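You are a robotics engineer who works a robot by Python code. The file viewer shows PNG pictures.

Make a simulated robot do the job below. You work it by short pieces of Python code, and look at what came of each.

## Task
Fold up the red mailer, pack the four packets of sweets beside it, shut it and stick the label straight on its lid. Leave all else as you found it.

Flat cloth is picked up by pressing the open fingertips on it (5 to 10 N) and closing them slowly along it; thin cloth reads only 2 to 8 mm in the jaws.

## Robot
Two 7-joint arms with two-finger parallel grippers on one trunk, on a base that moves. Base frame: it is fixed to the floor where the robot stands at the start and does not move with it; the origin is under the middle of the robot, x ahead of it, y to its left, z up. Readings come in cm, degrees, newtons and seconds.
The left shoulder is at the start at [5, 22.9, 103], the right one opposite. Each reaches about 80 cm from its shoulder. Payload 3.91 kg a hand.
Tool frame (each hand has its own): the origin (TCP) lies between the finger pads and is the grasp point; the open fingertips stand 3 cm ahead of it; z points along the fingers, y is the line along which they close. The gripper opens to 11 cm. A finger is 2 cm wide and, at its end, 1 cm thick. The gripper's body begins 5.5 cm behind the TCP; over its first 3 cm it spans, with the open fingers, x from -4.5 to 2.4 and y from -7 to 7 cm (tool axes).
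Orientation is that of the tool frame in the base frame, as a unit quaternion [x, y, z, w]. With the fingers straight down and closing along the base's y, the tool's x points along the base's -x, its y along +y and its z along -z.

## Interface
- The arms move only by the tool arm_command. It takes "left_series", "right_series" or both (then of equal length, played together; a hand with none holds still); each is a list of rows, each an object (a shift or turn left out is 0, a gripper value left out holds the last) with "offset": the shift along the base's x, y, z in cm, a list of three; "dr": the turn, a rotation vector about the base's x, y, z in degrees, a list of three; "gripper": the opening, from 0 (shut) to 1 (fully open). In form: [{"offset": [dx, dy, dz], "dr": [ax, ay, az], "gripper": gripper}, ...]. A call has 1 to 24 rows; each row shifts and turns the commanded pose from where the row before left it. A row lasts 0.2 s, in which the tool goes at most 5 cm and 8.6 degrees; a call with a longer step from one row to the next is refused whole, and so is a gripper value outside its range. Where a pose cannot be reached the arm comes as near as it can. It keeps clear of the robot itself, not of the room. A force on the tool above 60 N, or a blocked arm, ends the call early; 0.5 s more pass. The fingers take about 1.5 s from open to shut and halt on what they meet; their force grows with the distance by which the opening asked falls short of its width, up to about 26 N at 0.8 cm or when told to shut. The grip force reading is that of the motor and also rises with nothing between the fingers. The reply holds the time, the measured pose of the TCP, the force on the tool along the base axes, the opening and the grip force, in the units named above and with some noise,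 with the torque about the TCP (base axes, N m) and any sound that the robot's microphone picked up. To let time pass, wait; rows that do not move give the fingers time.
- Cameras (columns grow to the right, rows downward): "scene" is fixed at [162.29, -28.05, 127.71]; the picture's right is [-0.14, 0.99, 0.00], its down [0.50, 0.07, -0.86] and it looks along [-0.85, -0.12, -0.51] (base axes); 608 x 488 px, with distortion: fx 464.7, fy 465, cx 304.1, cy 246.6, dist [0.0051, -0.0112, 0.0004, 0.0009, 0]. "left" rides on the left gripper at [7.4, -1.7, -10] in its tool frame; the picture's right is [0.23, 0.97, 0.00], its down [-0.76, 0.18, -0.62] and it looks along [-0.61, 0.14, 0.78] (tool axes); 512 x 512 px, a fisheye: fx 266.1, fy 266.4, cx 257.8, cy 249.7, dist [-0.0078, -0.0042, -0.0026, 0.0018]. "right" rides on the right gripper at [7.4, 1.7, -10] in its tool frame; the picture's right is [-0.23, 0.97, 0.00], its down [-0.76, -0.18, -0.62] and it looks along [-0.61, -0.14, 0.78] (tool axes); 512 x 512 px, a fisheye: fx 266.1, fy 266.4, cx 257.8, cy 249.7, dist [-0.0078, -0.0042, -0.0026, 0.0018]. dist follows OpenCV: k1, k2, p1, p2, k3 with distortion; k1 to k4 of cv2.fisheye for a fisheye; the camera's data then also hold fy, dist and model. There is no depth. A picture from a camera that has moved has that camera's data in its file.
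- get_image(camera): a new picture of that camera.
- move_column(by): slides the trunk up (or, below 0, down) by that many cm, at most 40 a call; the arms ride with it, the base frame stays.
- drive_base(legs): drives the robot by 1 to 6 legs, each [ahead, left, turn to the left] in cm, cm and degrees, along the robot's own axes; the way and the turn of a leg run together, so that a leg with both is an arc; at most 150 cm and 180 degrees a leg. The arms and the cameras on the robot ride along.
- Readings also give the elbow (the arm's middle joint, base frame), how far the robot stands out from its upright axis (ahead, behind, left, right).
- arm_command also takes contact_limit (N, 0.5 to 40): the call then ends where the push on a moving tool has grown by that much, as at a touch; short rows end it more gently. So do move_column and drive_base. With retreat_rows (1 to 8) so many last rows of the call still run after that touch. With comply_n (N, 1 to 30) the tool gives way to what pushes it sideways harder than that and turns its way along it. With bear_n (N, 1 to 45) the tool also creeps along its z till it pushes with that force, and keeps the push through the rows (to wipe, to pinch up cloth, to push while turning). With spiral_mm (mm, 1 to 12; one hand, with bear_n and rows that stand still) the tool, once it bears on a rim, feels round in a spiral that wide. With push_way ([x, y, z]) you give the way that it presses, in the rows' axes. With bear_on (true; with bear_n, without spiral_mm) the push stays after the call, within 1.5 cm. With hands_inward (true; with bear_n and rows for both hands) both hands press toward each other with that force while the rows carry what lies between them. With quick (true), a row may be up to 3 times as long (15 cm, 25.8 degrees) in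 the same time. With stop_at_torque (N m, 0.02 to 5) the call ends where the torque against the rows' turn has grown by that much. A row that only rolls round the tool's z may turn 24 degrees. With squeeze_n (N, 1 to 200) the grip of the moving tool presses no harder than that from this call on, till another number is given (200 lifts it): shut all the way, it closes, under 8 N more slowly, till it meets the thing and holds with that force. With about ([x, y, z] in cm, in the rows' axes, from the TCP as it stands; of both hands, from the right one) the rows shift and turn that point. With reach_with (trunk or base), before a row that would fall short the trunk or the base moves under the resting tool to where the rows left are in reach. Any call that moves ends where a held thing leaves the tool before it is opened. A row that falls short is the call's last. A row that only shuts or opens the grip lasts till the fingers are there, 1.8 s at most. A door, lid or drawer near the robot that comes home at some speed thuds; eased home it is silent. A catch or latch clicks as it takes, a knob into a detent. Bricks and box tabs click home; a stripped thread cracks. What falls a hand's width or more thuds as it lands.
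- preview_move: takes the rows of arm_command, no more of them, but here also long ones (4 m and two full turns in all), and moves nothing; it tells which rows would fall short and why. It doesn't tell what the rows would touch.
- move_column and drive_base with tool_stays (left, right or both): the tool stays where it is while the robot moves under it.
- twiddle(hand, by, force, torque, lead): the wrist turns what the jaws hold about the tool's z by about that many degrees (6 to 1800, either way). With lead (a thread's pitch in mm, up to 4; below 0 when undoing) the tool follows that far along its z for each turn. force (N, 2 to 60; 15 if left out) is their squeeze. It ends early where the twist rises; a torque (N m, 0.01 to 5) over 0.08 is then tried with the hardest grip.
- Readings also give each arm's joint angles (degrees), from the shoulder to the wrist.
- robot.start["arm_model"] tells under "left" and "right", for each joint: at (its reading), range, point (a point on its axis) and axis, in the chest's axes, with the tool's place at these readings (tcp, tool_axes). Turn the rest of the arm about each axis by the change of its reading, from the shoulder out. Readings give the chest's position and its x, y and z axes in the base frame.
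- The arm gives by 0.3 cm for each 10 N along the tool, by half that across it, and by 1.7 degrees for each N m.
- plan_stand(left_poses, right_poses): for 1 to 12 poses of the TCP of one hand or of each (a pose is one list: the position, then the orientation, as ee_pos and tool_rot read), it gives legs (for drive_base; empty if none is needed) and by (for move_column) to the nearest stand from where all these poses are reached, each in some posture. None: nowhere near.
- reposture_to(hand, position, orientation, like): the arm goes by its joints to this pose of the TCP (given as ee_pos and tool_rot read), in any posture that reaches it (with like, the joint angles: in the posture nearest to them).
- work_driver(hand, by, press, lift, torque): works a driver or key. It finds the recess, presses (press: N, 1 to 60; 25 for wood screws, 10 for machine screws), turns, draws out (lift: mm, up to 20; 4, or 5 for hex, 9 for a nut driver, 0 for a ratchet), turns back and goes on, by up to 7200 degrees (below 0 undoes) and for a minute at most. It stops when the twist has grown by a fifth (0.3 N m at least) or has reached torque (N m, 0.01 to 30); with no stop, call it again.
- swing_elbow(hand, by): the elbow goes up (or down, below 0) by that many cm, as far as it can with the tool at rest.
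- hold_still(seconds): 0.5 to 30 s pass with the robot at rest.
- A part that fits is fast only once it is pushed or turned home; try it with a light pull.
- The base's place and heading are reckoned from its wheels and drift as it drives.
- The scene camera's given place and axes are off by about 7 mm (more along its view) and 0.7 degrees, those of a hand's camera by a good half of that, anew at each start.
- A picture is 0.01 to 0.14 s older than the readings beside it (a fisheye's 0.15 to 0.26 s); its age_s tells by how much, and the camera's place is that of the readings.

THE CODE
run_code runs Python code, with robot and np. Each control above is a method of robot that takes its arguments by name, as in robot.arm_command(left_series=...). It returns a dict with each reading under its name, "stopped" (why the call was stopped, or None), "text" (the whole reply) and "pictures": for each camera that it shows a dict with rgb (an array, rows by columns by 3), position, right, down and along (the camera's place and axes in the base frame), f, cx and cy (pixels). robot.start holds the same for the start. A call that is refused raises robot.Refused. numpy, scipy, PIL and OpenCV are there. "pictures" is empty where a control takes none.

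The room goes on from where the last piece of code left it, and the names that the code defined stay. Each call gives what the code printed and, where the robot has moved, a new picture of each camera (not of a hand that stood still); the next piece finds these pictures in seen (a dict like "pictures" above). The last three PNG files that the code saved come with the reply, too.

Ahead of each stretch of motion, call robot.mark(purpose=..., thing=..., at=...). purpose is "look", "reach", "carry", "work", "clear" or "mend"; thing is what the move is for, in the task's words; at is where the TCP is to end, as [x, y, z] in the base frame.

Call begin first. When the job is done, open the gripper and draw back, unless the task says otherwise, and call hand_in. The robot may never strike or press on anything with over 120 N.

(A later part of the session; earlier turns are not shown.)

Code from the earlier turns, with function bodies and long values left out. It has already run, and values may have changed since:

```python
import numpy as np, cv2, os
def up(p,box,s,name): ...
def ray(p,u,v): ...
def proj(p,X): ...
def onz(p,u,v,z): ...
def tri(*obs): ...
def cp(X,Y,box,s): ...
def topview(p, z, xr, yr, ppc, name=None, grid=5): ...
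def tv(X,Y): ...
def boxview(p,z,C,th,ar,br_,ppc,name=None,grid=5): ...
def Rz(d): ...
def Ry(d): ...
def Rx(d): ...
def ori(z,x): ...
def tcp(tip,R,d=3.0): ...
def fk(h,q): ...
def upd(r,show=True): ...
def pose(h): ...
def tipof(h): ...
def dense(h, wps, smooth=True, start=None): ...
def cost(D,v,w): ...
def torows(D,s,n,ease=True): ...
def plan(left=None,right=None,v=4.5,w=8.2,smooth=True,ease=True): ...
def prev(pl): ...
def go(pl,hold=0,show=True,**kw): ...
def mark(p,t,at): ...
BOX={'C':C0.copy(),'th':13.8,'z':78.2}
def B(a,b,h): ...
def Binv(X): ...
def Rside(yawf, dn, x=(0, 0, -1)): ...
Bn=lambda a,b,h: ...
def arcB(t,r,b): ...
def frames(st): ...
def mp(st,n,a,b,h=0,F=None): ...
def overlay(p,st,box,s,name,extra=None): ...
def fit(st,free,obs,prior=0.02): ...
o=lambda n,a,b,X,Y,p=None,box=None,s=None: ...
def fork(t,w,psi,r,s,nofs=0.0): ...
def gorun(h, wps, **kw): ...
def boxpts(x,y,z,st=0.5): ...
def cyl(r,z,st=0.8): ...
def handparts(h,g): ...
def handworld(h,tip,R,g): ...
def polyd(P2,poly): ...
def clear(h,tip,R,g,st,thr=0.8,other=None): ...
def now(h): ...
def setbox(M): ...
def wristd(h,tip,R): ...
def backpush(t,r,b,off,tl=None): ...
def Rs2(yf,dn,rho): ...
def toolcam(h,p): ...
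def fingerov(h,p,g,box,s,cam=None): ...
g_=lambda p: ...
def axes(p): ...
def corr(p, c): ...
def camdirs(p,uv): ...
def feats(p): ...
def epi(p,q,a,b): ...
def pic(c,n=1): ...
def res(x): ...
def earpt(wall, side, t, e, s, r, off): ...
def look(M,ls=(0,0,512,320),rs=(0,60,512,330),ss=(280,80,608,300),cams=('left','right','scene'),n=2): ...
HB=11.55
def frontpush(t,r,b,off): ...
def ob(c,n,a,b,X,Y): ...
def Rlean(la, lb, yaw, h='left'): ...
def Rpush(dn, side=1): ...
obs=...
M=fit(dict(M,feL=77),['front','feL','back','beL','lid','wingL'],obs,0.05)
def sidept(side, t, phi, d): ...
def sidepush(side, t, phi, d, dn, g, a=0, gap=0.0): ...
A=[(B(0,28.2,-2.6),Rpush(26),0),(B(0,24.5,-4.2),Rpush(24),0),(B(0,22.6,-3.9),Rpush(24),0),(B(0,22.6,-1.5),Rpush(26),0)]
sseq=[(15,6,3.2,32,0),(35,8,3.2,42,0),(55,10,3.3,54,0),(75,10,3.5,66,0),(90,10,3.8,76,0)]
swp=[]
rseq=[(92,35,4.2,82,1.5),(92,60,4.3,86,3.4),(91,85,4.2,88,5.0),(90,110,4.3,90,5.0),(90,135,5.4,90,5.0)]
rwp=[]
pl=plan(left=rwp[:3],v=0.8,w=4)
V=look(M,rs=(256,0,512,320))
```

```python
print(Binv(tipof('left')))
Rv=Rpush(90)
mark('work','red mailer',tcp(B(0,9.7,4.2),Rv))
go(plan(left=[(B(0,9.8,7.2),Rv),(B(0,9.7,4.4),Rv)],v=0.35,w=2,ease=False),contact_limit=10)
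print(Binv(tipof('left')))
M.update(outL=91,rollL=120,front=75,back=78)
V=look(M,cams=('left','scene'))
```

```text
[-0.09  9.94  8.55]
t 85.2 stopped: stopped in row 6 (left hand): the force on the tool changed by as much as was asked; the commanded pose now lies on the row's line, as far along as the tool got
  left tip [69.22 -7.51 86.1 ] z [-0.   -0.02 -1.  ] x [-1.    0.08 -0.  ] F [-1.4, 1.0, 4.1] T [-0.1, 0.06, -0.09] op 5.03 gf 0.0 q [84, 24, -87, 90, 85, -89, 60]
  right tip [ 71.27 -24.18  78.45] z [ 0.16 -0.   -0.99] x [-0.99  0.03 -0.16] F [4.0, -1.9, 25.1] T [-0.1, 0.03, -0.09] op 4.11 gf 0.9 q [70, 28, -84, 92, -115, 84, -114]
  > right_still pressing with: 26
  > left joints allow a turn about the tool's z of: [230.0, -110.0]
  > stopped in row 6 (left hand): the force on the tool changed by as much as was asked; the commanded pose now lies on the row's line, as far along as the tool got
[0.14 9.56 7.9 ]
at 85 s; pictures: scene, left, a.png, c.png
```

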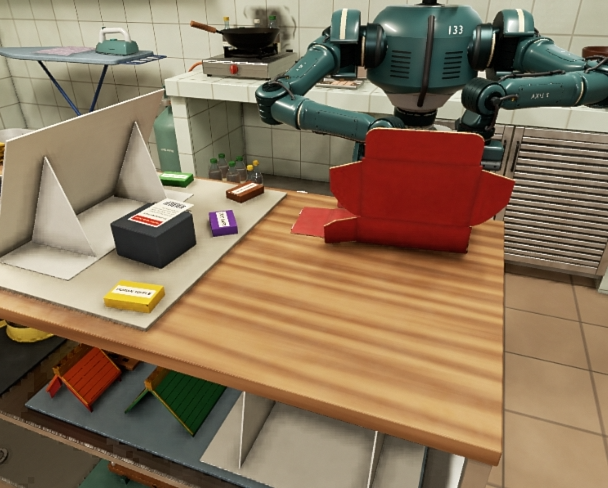

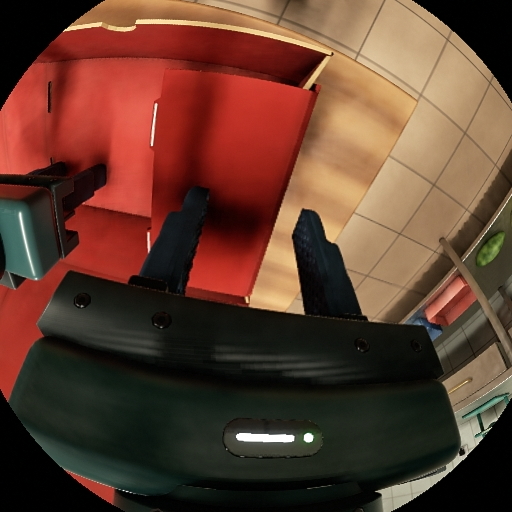

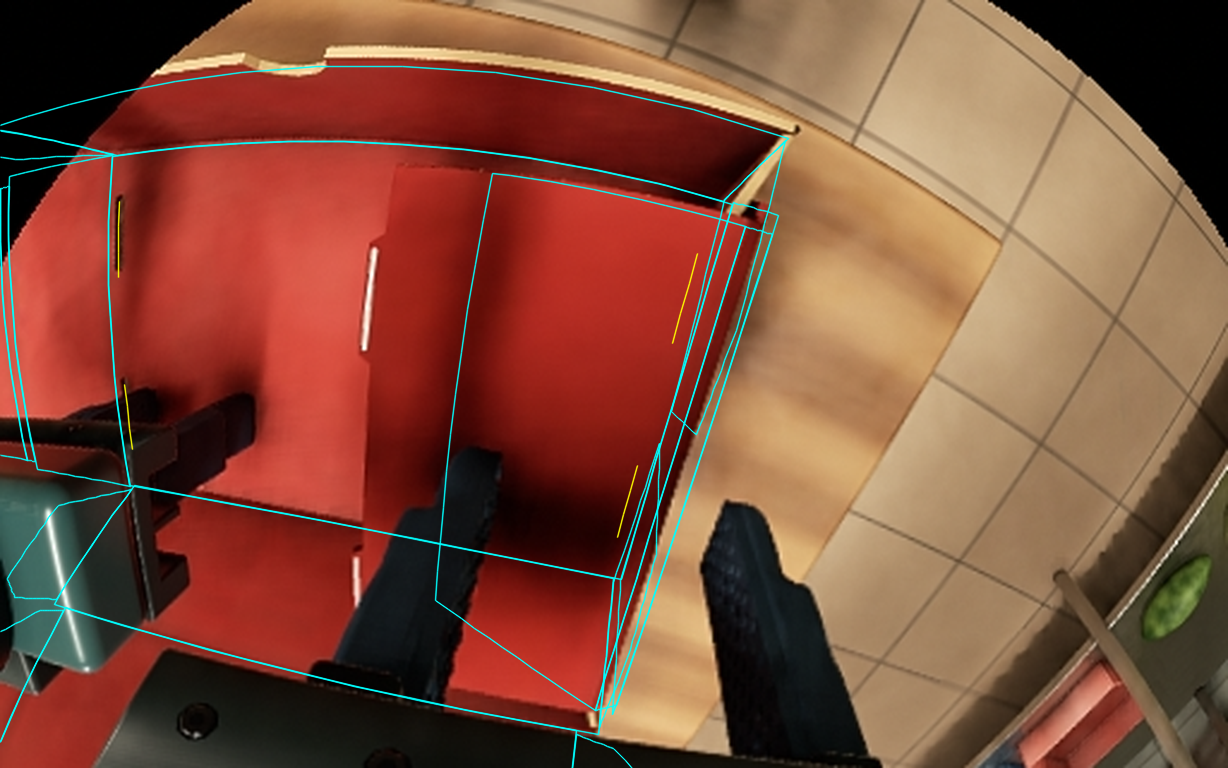

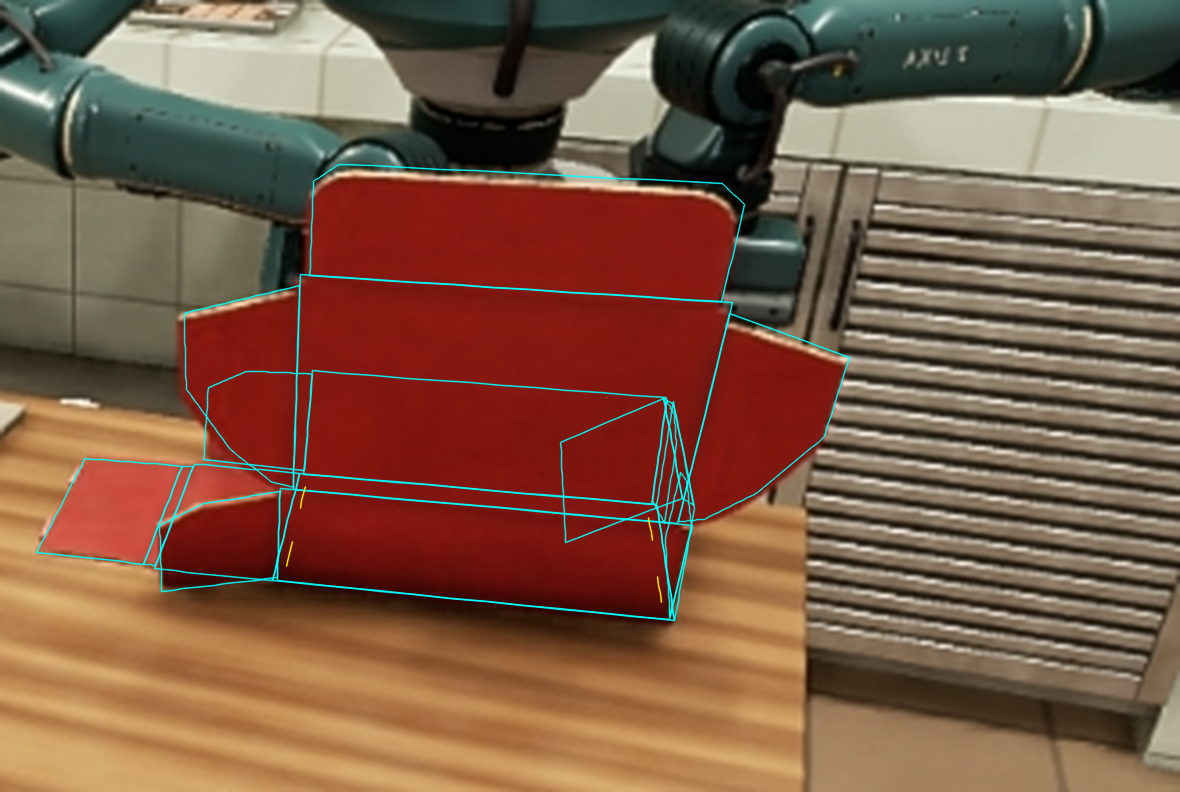

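```python
M.update(outL=93,rollL=85,front=72,back=77,feL=95,beL=93)
Rr=Rlean(-10,-6,0)
rw=[(B(2.6,-6.8,5.5),None,3.0),(B(-2.5,-6.2,9.4),Rr,1.0),(B(-9.5,-5.0,9.2),Rr,0),(B(-12,-4.2,6.5),Rr,0),(B(-10.9,-4,4.6),Rr,0),(B(-8.72,-4,4.8),Rr,0)]
L_=('left',B(0.1,9.7,8.4),Rv,5.0)
for w_ in rw[1:]: print(Binv(w_[0]),wristd('right',*w_[:2]),clear('right',*w_,M,other=L_))
pl=plan(right=rw[:5],left=[(B(0.1,9.75,8.4),Rv)],v=3);prev(pl)
mark('work','red mailer',tcp(*rw[-1][:2]))
if 'every row' in robot.preview_move(**pl)['text']:
    go(pl,show=False)
    go(plan(right=rw[5:],v=0.7),hold=2)
    M.update(front=89)
    V=look(M,rs=(0,0,512,320))
```

```text
[-2.5 -6.2  9.4] 37.6 []
[-9.5 -5.   9.2] 32.0 []
[-12.   -4.2   6.5] 30.6 []
[-10.9  -4.    4.6] 32.0 ['f+/front 0.4', 'f-/front 0.4']
[-8.72 -4.    4.8 ] 33.8 ['f+/front 0.0', 'f-/front 0.0']
rows 10 | every row is in reach
t 89.3 stopped: None
  left tip [69.34 -7.14 86.19] z [-0.01  0.   -1.  ] x [-1.    0.08  0.01] F [1.1, 0.7, 0.2] T [-0.06, -0.03, 0.09] op 5.03 gf 0.1 q [84, 24, -87, 90, 85, -90, 61]
  right tip [ 59.25 -20.43  83.19] z [ 0.18  0.09 -0.98] x [-0.98  0.09 -0.17] F [-1.0, -0.1, -0.9] T [-0.04, 0.03, 0.0] op 0.02 gf 20.5 q [70, 32, -83, 121, -116, 90, -88]
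  > left_mean force: [1.28, 0.08, 0.89]
  > right_mean force: [-0.71, -0.09, -0.39]
  > right joints allow a turn about the tool's z of: [280.0, -90.0]
at 89 s; pictures: scene, right, a.png, b.png, c.png
```

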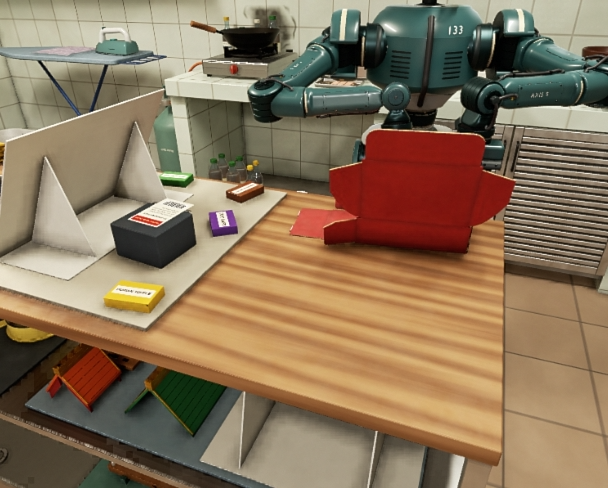

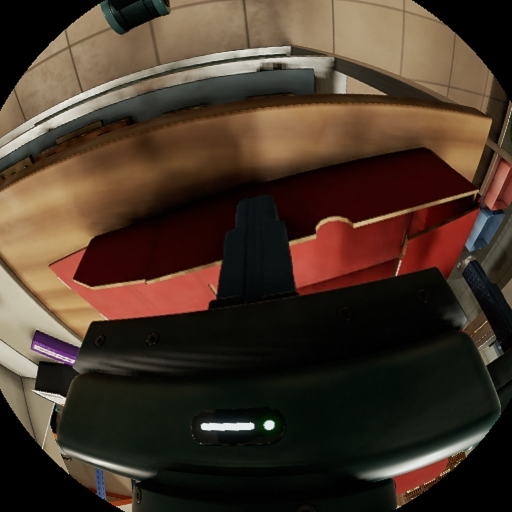

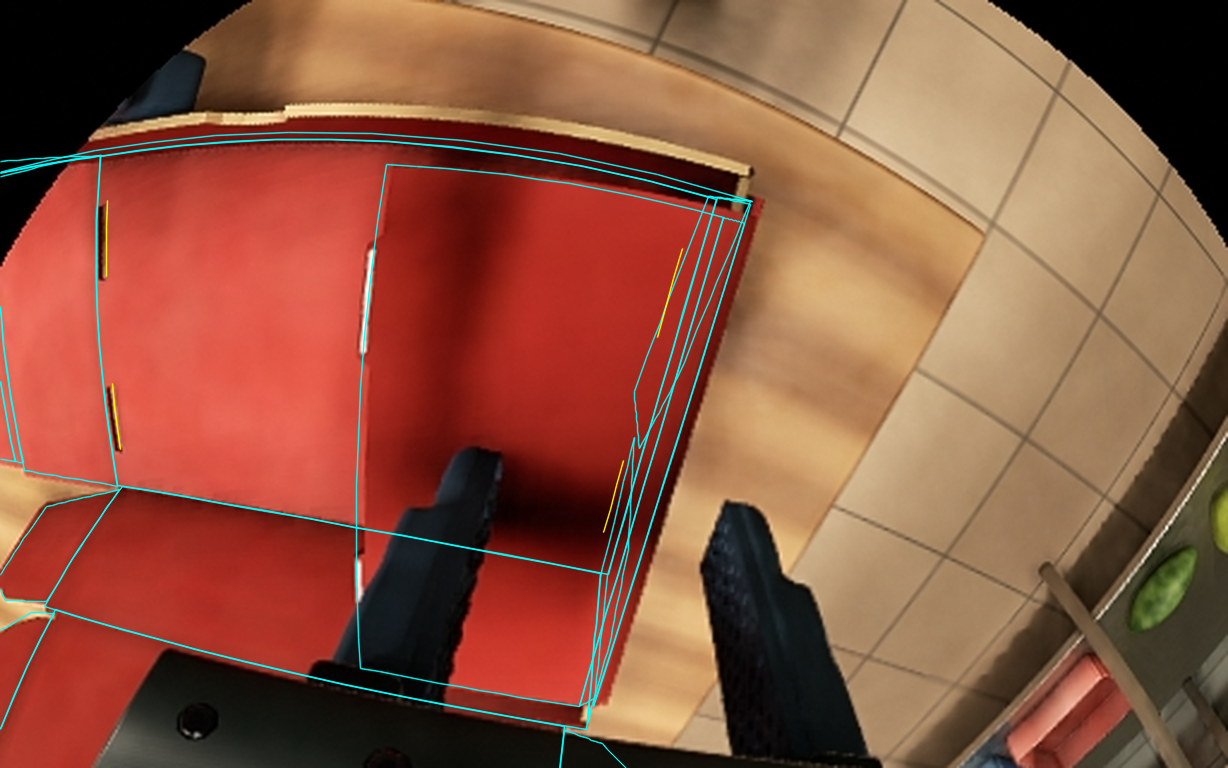

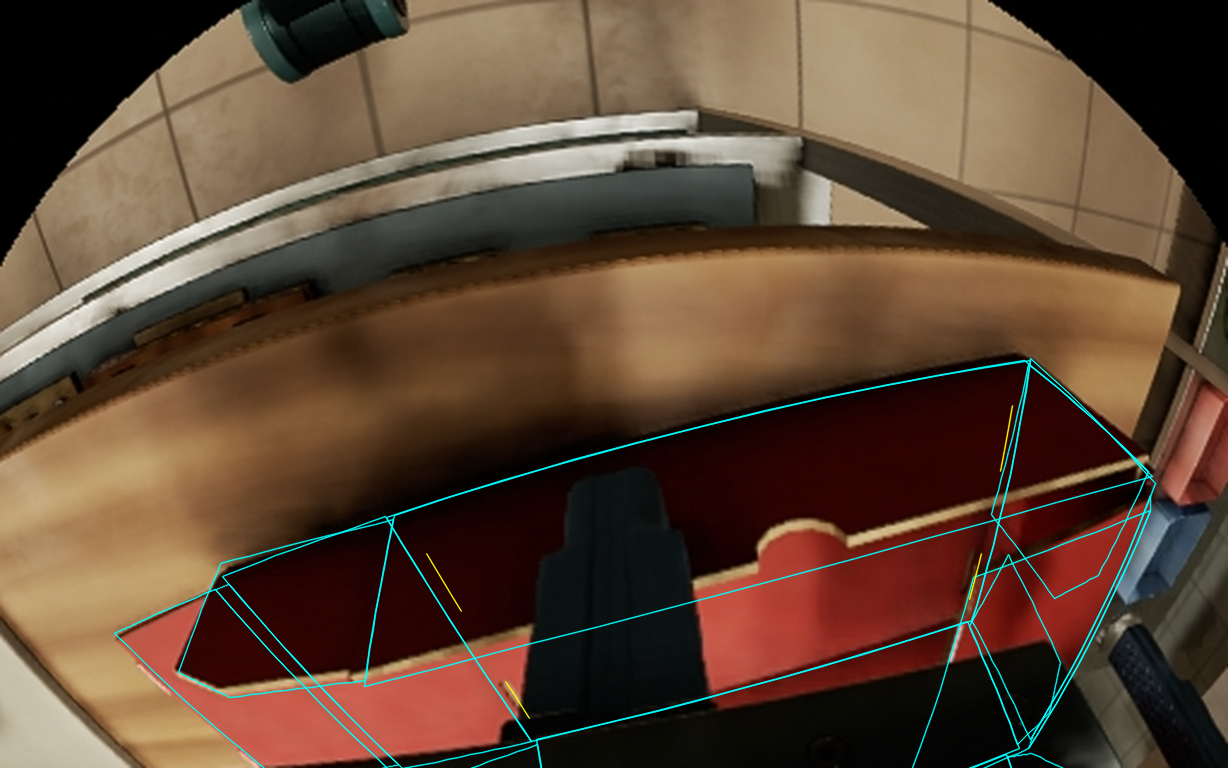

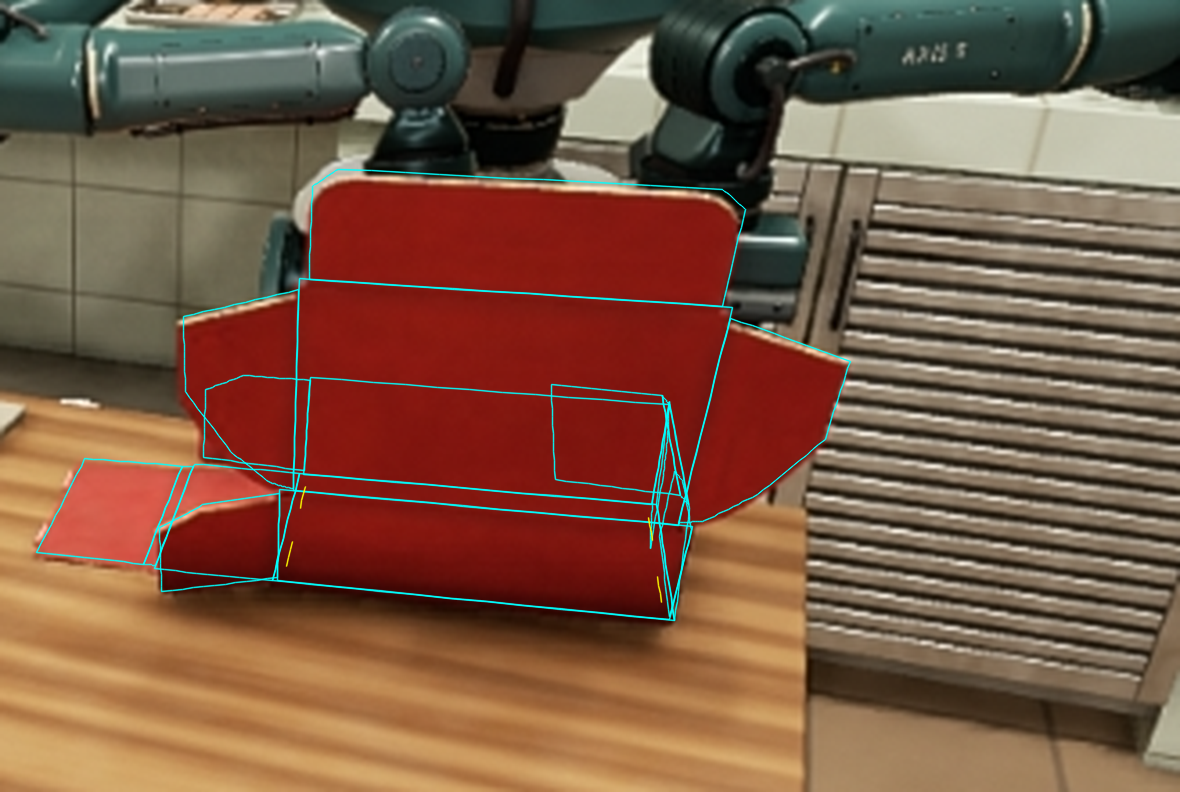

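```python
M.update(x=M['x']+0.15,th=M['th']+0.9);setbox(M);Rv=Rpush(90)
tr=Binv(tipof('right'));print(tr,Binv(tipof('left')))
mark('work','red mailer',tcp(B(0,9.7,4.2),Rv))
go(plan(left=[(B(0,9.8,7.0),Rv),(B(0,9.7,4.4),Rv)],right=[(B(tr[0]+0.35,tr[1],tr[2]),None)],v=0.35,w=2,ease=False),contact_limit=10)
print(Binv(tipof('left')))
M.update(outL=91,rollL=110,front=86,back=78,feL=90,beL=90)
V=look(M,rs=(0,0,512,320))
```

```text
[-8.98 -3.99  4.99] [0.24 9.92 7.99]
t 91.3 stopped: stopped in row 7 (left hand): the force on the tool changed by as much as was asked; the commanded pose now lies on the row's line, as far along as the tool got
  left tip [69.08 -7.24 85.09] z [ 0. -0. -1.] x [-1.    0.06 -0.  ] F [0.8, 0.7, 4.2] T [-0.05, 0.0, -0.01] op 5.0 gf 0.0 q [83, 24, -88, 90, 83, -89, 62]
  right tip [ 59.38 -20.33  83.12] z [ 0.18  0.09 -0.98] x [-0.98  0.09 -0.17] F [-1.9, 0.3, -0.1] T [-0.01, 0.0, -0.01] op 0.02 gf 20.7 q [70, 32, -83, 121, -116, 90, -88]
  > left joints allow a turn about the tool's z of: [230.0, -110.0]
  > right joints allow a turn about the tool's z of: [280.0, -90.0]
  > stopped in row 7 (left hand): the force on the tool changed by as much as was asked; the commanded pose now lies on the row's line, as far along as the tool got
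[-0.02  9.81  6.89]
at 91 s; pictures: scene, left, a.png, b.png, c.png
```

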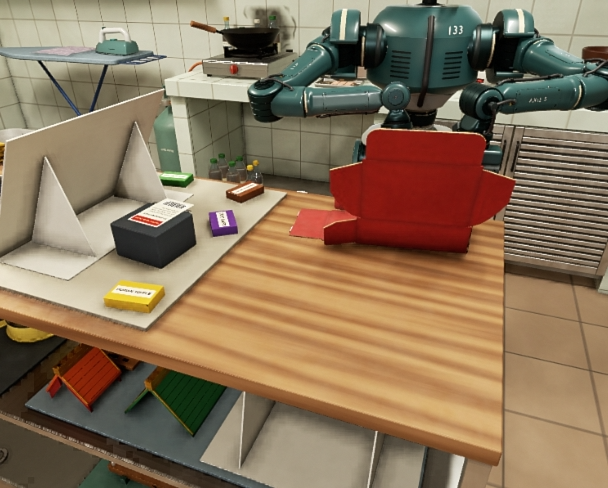

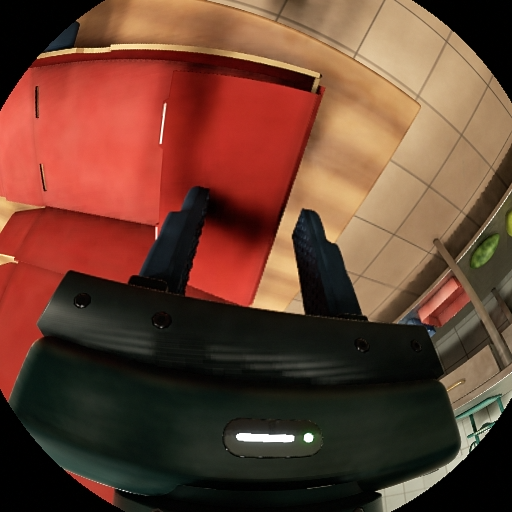

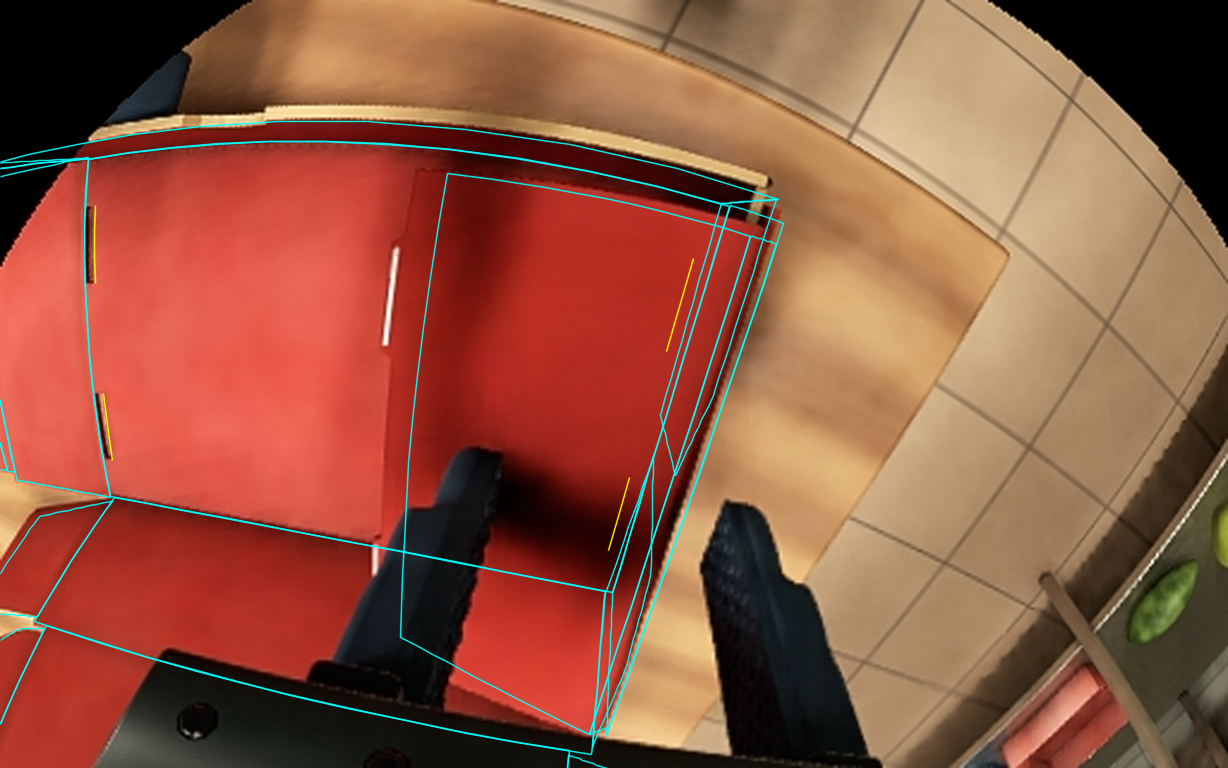

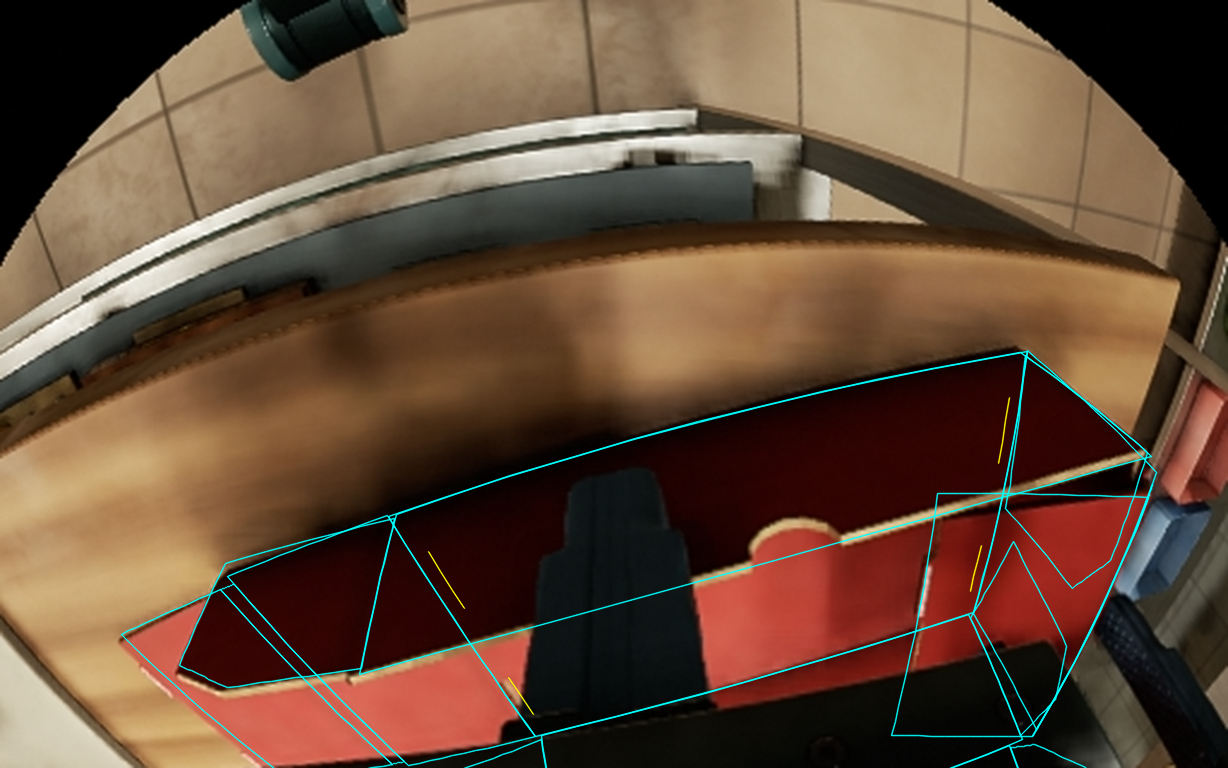

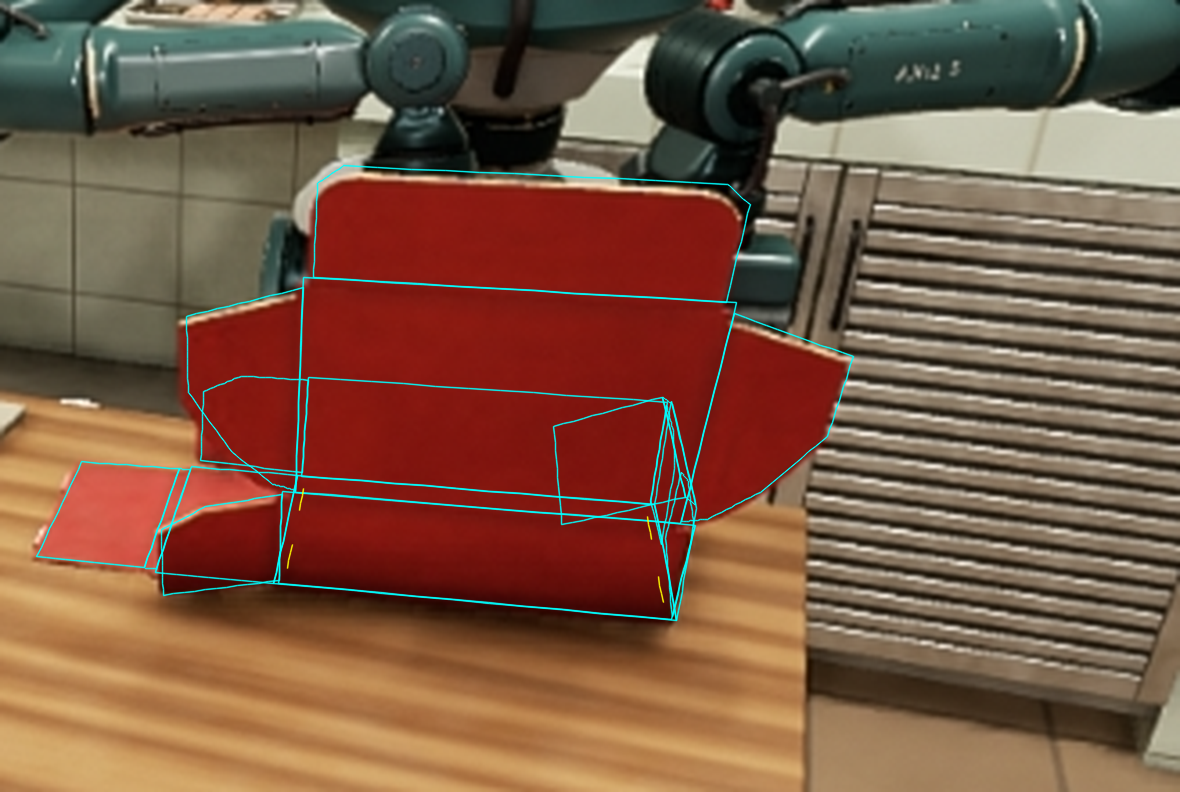

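```python
M.update(outL=93,rollL=100,front=77,back=76,feL=95,beL=95,feR=-4,beR=-19)
def RsR(yf,dn,rho=0):
    y=np.radians(yf);d=np.radians(dn);rho=np.radians(rho)
    return Rz(BOX['th'])*ori([np.cos(d)*np.sin(y),np.cos(d)*np.cos(y),-np.sin(d)],[-np.sin(rho),0,-np.cos(rho)])
tw=77
eseq=[(tw,-4,4.6,3.0,2.2,-22,28,42),(tw+4,5,5.0,2.5,1.2,-22,30,46),(tw+7,35,5.0,2.4,1.1,-17,28,46),(tw+5,65,5.0,2.3,1.1,-11,26,42),(tw+1,95,5.0,2.2,1.1,-5,22,38),(tw-1,122,5.0,2.2,1.1,0,17,34),(tw-2,146,5.0,2.2,1.15,3,14,30),
      (tw,120,5.0,2.4,1.2,0,17,36),(tw,88,5.0,2.6,1.3,-2,24,46)]
w1=[(B(-11,-8,4.2),Rlean(-14,-14,-14),0)];st1=[M]
for t,e,s,r_,off,la,lb,yw in eseq:
    w1.append((earpt(-1,-1,t,e,s,r_,off),Rlean(la,-lb,-yw),0));st1.append(dict(M,front=t,feR=e))
Mf=dict(M,feR=73)
w2=[(B(-1,-17.5,3.6),RsR(18,55),0),(B(6,-21,3.6),RsR(8,48),0),(B(11.5,-20.5,3.2),RsR(2,45),0)];st2=[Mf]*3
seq=[(76,-19,5.8,2.9,2.3,1,44),(77,-17,5.0,2.7,1.5,1,44),(83,10,5.0,2.5,1.3,3,45),(85,40,5.0,2.4,1.2,12,46),(83,70,5.0,2.3,1.1,20,48),(79,100,5.0,2.2,1.1,28,51),(76,125,5.0,2.2,1.2,37,54),(75,147,5.0,2.2,1.2,45,56)]
for t,e,s,r_,off,yf,dn in seq:
    w2.append((earpt(1,-1,t,e,s,r_,off),RsR(yf,dn),0));st2.append(dict(Mf,back=t,beR=e))
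for w_,s_ in zip(w1+w2,st1+st2): print(Binv(w_[0]),wristd('right',*w_[:2]),clear('right',*w_,s_,other=now('left')))
prev(plan(right=w1,v=2,w=7));prev(plan(right=w1+w2,v=2,w=7))
```

```text
[-11.   -8.    4.2] 27.8 []
[-10.53 -15.69   2.36] 26.2 ['f-/feR 0.5']
[ -8.54 -16.34   2.35] 28.3 ['f+/feR 0.2', 'f-/feR 0.0']
[ -5.69 -15.98   2.59] 31.8 ['f+/feR 0.0', 'f-/feR 0.0']
[ -3.69 -14.36   2.84] 35.1 ['f+/feR 0.0', 'f-/feR 0.0']
[ -2.89 -11.91   3.21] 37.5 ['f+/feR 0.0', 'f-/feR 0.4']
[-3.25 -9.53  3.3 ] 39.2 ['f+/feR 0.0', 'f-/feR 0.8']
[-4.35 -7.75  3.1 ] 39.9 ['f+/feR 0.0', 'f-/feR 0.4']
[-3.14 -9.79  3.45] 39.3 ['f+/feR 0.0']
[ -3.16 -12.72   3.65] 38.2 ['f+/feR 0.0', 'f-/feR 0.4']
[ -1.  -17.5   3.6] 38.3 []
[  6.  -21.    3.6] 48.3 []
[ 11.5 -20.5   3.2] 55.3 []
[ 12.04 -15.99   1.83] 55.7 ['f+/beR 0.0']
[ 10.83 -15.59   1.98] 54.4 ['f+/beR 0.0', 'f-/beR 0.0']
[  8.11 -16.4    2.43] 51.2 ['f+/beR 0.0']
[  5.32 -15.85   2.59] 46.1 ['f+/beR 0.0', 'f-/beR 0.5']
[  3.39 -13.99   2.81] 41.9 ['f+/beR 0.0', 'f-/beR 0.2']
[  2.8  -11.47   3.14] 39.3 ['f+/beR 0.0', 'f-/beR 0.1']
[ 3.29 -9.37  3.29] 38.4 ['f+/beR 0.2', 'f-/beR 0.2']
[ 4.37 -7.71  3.09] 38.9 ['f+/beR 0.3', 'f-/beR 0.1']
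rows 20 | every row is in reach
rows 43 | right hand would fall short: row 10, 11, 12, 13, 14, 15, 16, 17, 18, 19, 20 (row 10: joint 7 at its end (1 is at the shoulder); short by 0.7 cm and 3.0 degrees; another posture of the arm reaches the last pose; with reach_with the robot looks for a place from which the rows are in reach)
at 91 s; pictures: scene
```

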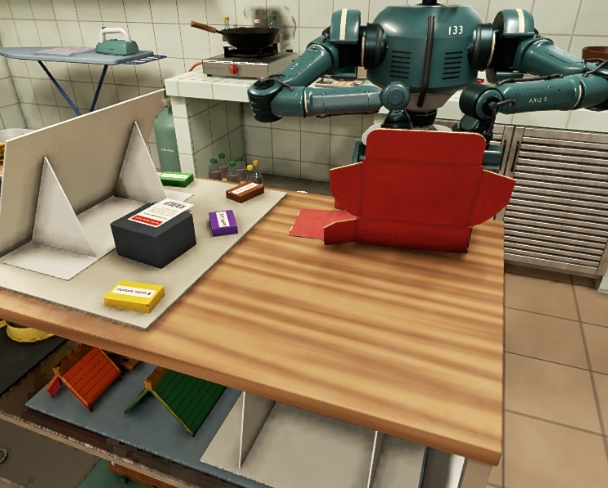

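```python
w2=[(B(-1,-17.5,3.8),RsR(14,56,80),0),(B(6,-21,3.8),RsR(6,48,85),0),(B(11.5,-20.5,3.4),RsR(2,45,85),0)];st2=[Mf]*3
seq=[(76,-19,5.8,3.1,2.4,1,43,85),(77,-17,5.0,2.8,1.5,1,43,85),(83,10,5.0,2.5,1.3,3,45,85),(85,40,5.0,2.4,1.2,12,46,80),(83,70,5.0,2.3,1.1,20,48,75),(79,100,5.0,2.2,1.1,30,51,70),(76,125,5.0,2.2,1.2,42,54,65),(75,147,5.0,2.2,1.2,52,57,60)]
for t,e,s,r_,off,yf,dn,rho in seq:
    w2.append((earpt(1,-1,t,e,s,r_,off),RsR(yf,dn,rho),0));st2.append(dict(Mf,back=t,beR=e))
for w_,s_ in zip(w2,st2): print(Binv(w_[0]),wristd('right',*w_[:2]),clear('right',*w_,s_,other=now('left')))
Rc=Rlean(0,-4,90)
w3=[(earpt(1,-1,76,120,5.0,2.6,1.2),Rlean(-20,-18,5),0),(earpt(1,-1,76,90,5.0,4.5,1.3),Rlean(-14,-16,25),0),(B(0.5,-14,9),Rlean(-8,-10,55),4),(B(0,-12.7,9.3),Rc,9.4),(B(0,-12.7,7.6),Rc,9.4)]
Mg=dict(Mf,beR=73)
for w_ in w3: print(Binv(w_[0]),wristd('right',*w_[:2]),clear('right',*w_,Mg,other=now('left')))
prev(plan(right=w1+w2+w3,v=2,w=7))
```

```text
[ -1.  -17.5   3.8] 39.0 []
[  6.  -21.    3.8] 48.8 []
[ 11.5 -20.5   3.4] 55.2 []
[ 12.18 -15.95   2.  ] 55.9 ['f+/beR 0.0', 'f-/beR 0.3']
[ 10.85 -15.59   2.08] 54.5 ['f+/beR 0.0', 'f-/beR 0.0']
[  8.11 -16.4    2.43] 51.2 ['f+/beR 0.0', 'f-/beR 0.1']
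[  5.32 -15.85   2.59] 46.1 ['f+/beR 0.0', 'f-/beR 0.2']
[  3.39 -13.99   2.81] 41.9 ['f+/beR 0.0', 'f-/beR 0.5']
[  2.8  -11.47   3.14] 38.9 ['f+/beR 0.0', 'f-/beR 0.7']
[ 3.29 -9.37  3.29] 37.7 ['f+/beR 0.0', 'f-/beR 0.5']
[ 4.37 -7.71  3.09] 38.4 ['f+/beR 0.0', 'f-/beR 0.3']
[ 3.25 -9.79  3.72] 38.7 ['f-/beR 0.5']
[  3.64 -12.55   5.58] 40.2 ['f+/beR 0.0', 'f-/beR 0.0']
[  0.5 -14.    9. ] 38.8 []
[  0.  -12.7   9.3] 41.8 []
[  0.  -12.7   7.6] 41.9 ['f+/beR 0.2', 'f-/feR 0.3']
rows 59 | every row is in reach
at 91 s; pictures: scene
```

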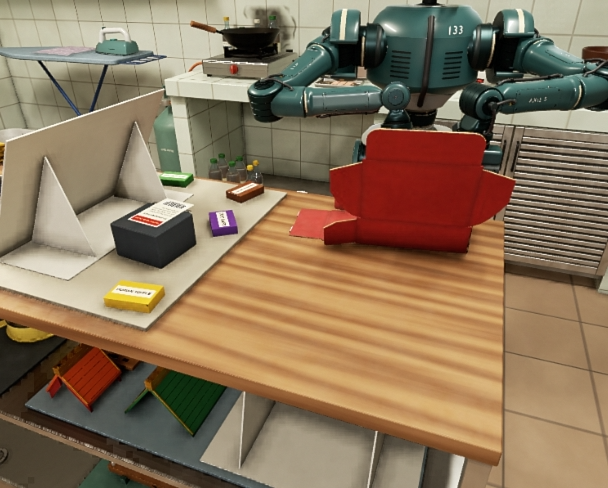

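```python
mark('work','red mailer',tcp(*w1[7][:2]))
upd(robot.arm_command(left_series=[{},{},{}],bear_n=13,push_way=[0,0,-1],bear_on=True))
go(plan(right=w1+w2[:2],v=2.2,w=7.5))
print(Binv(tipof('left')))
V=look(Mf,rs=(0,0,512,320))
```

```text
t 92.3 stopped: None
  left tip [69.06 -7.26 84.72] z [ 0.01 -0.   -1.  ] x [-1.    0.06 -0.01] F [1.0, 1.1, 7.4] T [-0.1, -0.01, 0.01] op 4.98 gf 0.1 q [82, 24, -88, 90, 83, -89, 62]
  right tip [ 59.37 -20.32  83.1 ] z [ 0.18  0.09 -0.98] x [-0.98  0.09 -0.17] F [-0.2, 0.6, -0.1] T [0.01, 0.03, 0.02] op 0.02 gf 19.7 q [70, 32, -83, 121, -116, 90, -88]
  > left_mean force: [1.28, 1.9, 7.22]
  > left_still pressing with: 13
  > right_mean force: [-0.4, 0.2, -0.04]
  > left joints allow a turn about the tool's z of: [230.0, -110.0]
t 98.6 stopped: None
  left tip [69.07 -7.26 83.09] z [ 0.   -0.01 -1.  ] x [-1.    0.06 -0.  ] F [0.6, -0.7, 4.8] T [-0.12, 0.03, 0.03] op 5.02 gf 0.2 q [81, 24, -88, 90, 81, -87, 62]
  right tip [ 73.09 -38.31  82.08] z [ 0.12  0.66 -0.74] x [-0.99  0.07 -0.09] F [-0.5, -1.3, 0.4] T [0.02, 0.0, -0.01] op 0.02 gf 20.7 q [65, 58, -78, 82, -62, 60, -169]
  > left_still pressing with: 13
  > right joints allow a turn about the tool's z of: [360.0, 0.0]
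[-0.02  9.78  4.89]
at 99 s; pictures: scene, right, left, a.png, b.png, c.png
```

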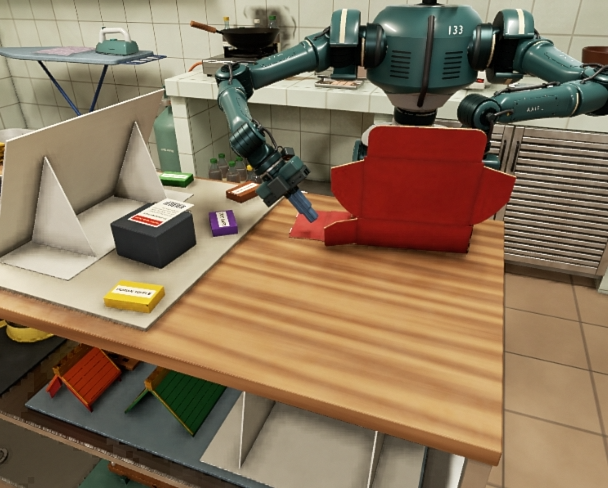

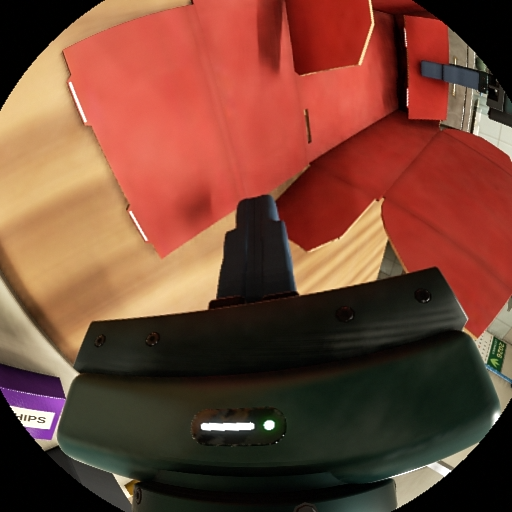

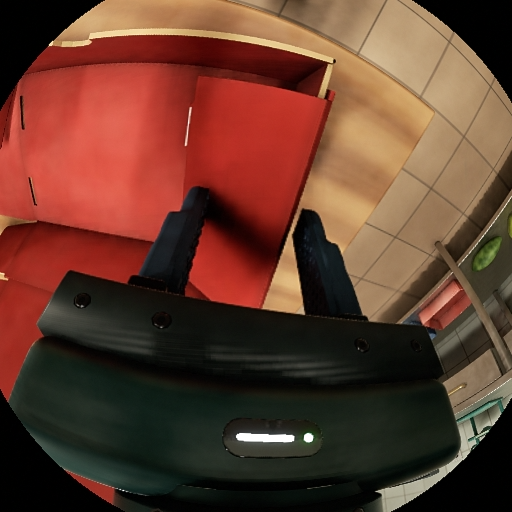

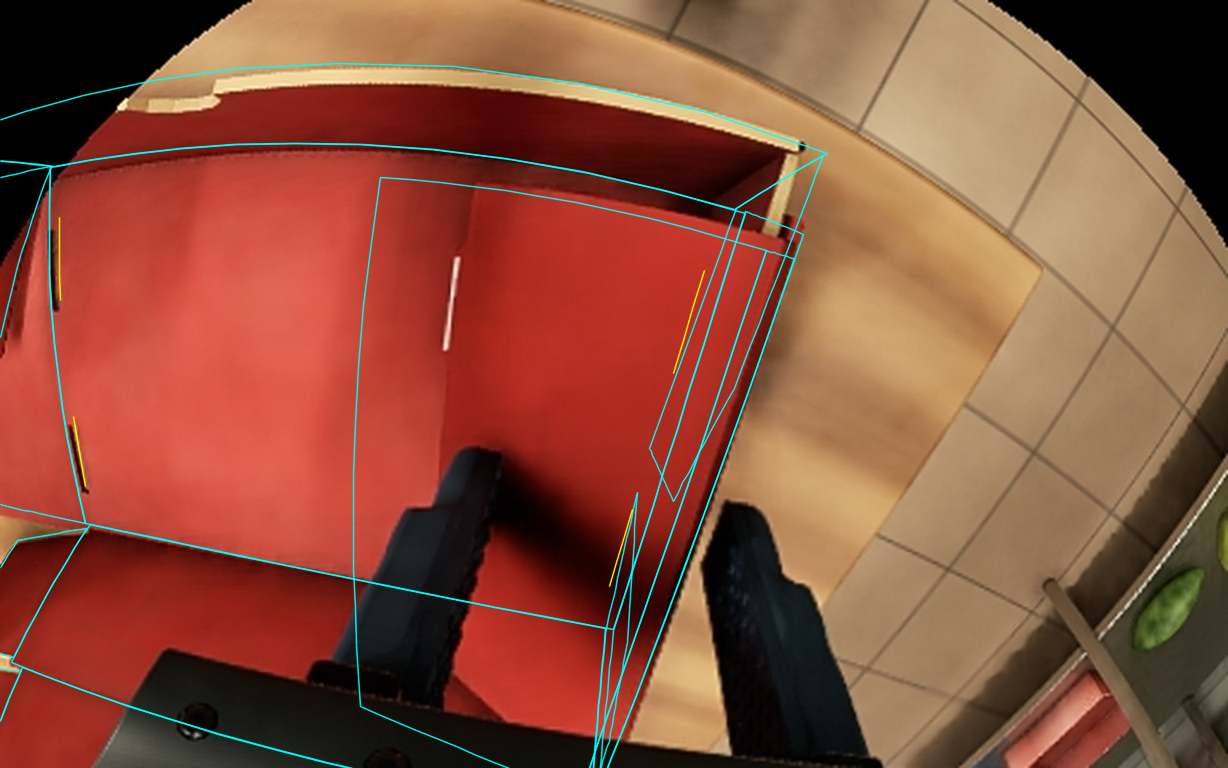

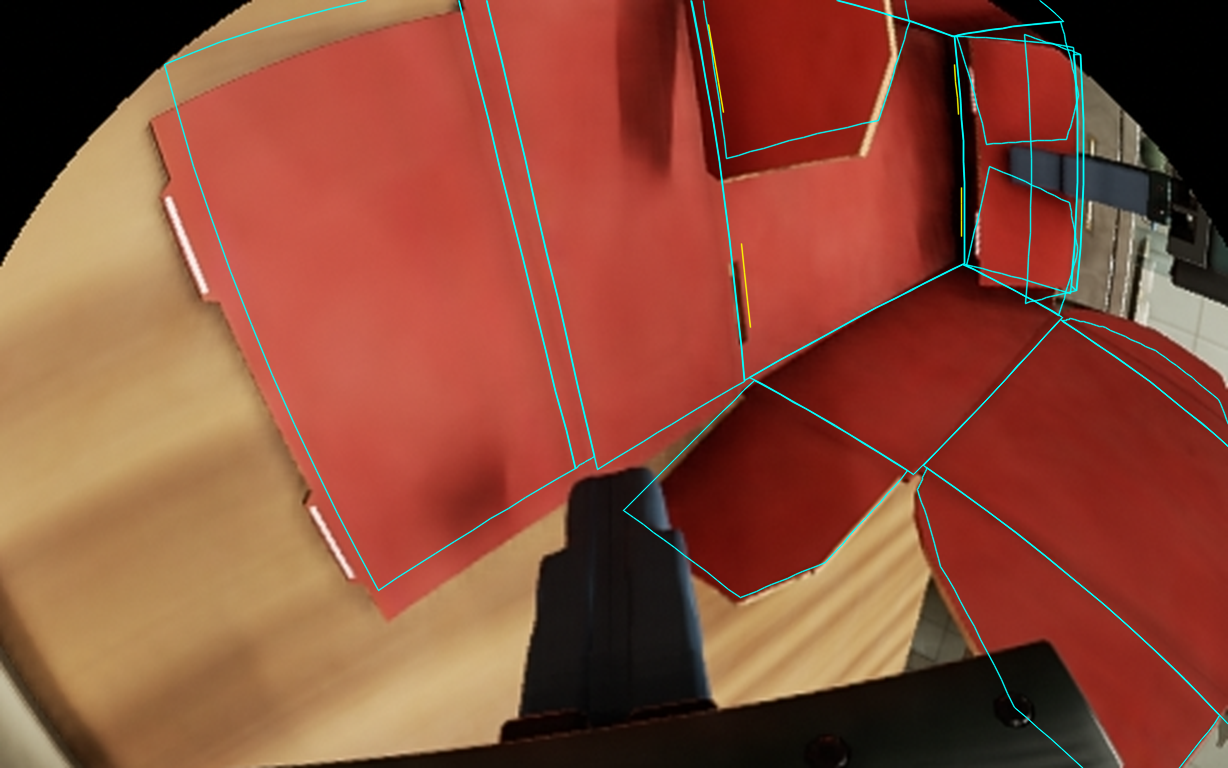

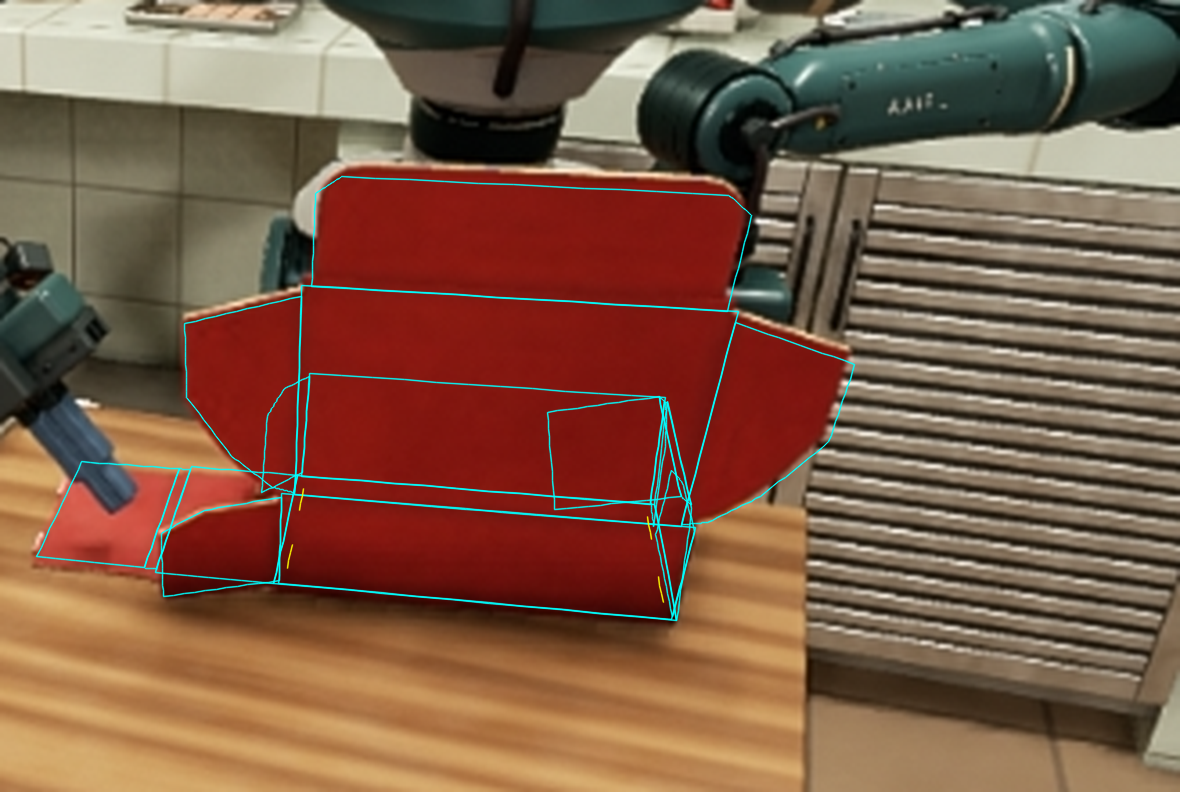

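```python
obs=[ob('left','base',-5.55,-10.95,52,230),ob('left','base',-2.35,-10.95,57,310),ob('left','base',2.35,-10.95,71,426),ob('left','base',5.55,-10.95,86,492),ob('right','base',2.35,-10.95,735,262),ob('right','base',5.55,-10.95,744,342),
 ob('right','inR',-6.85,-26.25,151,122),ob('right','inR',6.85,-26.25,388,621),ob('right','lid',14.45,-10.5,921,476),ob('right','beR',12.7,-18.25,738,603),ob('right','feR',-12.6,-18.25,862,153),ob('right','feR',-13.95,-15.7,892,58),ob('left','front',-14.35,11.25,800,150),ob('left','front',-14.35,1.1,216,92),
 ob('left','outL',-7.45,18.75,797,222),ob('left','inL',-6.85,26.25,474,186),ob('scene','inR',6.85,-26.25,33,563),ob('scene','flap',35.2,-8,352,164),ob('scene','flap',35.2,8,700,178),ob('scene','wingR',26,-16.55,184,314),ob('scene','wingL',26,16.55,851,352)]
M=fit(dict(Mf,rollL=125),['x','y','th','front','back','lid','feR','beR','outL','rollL'],obs,0.05);setbox(M);Rv=Rpush(90)
print(Binv(tipof('left')))
mark('work','red mailer',tcp(B(0,11.4,1.8),Rv))
go(plan(left=[(B(0,9.75,3.0),Rv)],v=0.4,w=2,ease=False),contact_limit=14)
print(Binv(tipof('left')))
V=look(dict(M,rollL=141),rs=(256,0,512,200),cams=('left','right'))
```

```text
{'x': 68.64, 'y': -17.36, 'th': -2.0, 'front': 79.52, 'back': 76.49, 'lid': 1.21, 'feR': 71.8, 'beR': -12.43, 'outL': 89.86, 'rollL': 129.15} res [[-0.6, 0.1], [-0.8, 1.5], [-0.1, 0.7], [-0.2, 2.2], [1.3, -1.3], [1.8, 0.2], [-0.1, -3.7], [0.3, -0.9], [0.1, 0.2], [0.9, -0.0], [-0.1, -0.2], [2.8, -2.8], [-3.3, -0.1], [-2.5, 0.9], [-0.1, 0.5], [0.0, -2.1], [-0.6, 0.2], [2.6, -0.2], [2.6, -0.3], [0.3, 1.2], [0.0, -0.1]]
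[ 0.07 10.11  4.89]
t 100.1 stopped: None
  left tip [68.93 -7.86 81.5 ] z [ 0.01 -0.   -1.  ] x [-1.    0.04 -0.01] F [0.5, -2.4, 12.9] T [-0.38, 0.0, -0.02] op 5.08 gf 1.5 q [79, 23, -89, 89, 80, -86, 64]
  right tip [ 73.12 -38.3   82.09] z [ 0.12  0.66 -0.74] x [-0.99  0.08 -0.09] F [0.3, -0.5, -0.3] T [0.02, 0.01, -0.01] op 0.02 gf 20.2 q [65, 58, -78, 82, -62, 60, -168]
  > left joints allow a turn about the tool's z of: [230.0, -110.0]
[-0.05  9.5   3.3 ]
at 100 s; pictures: scene, left, a.png, b.png
```

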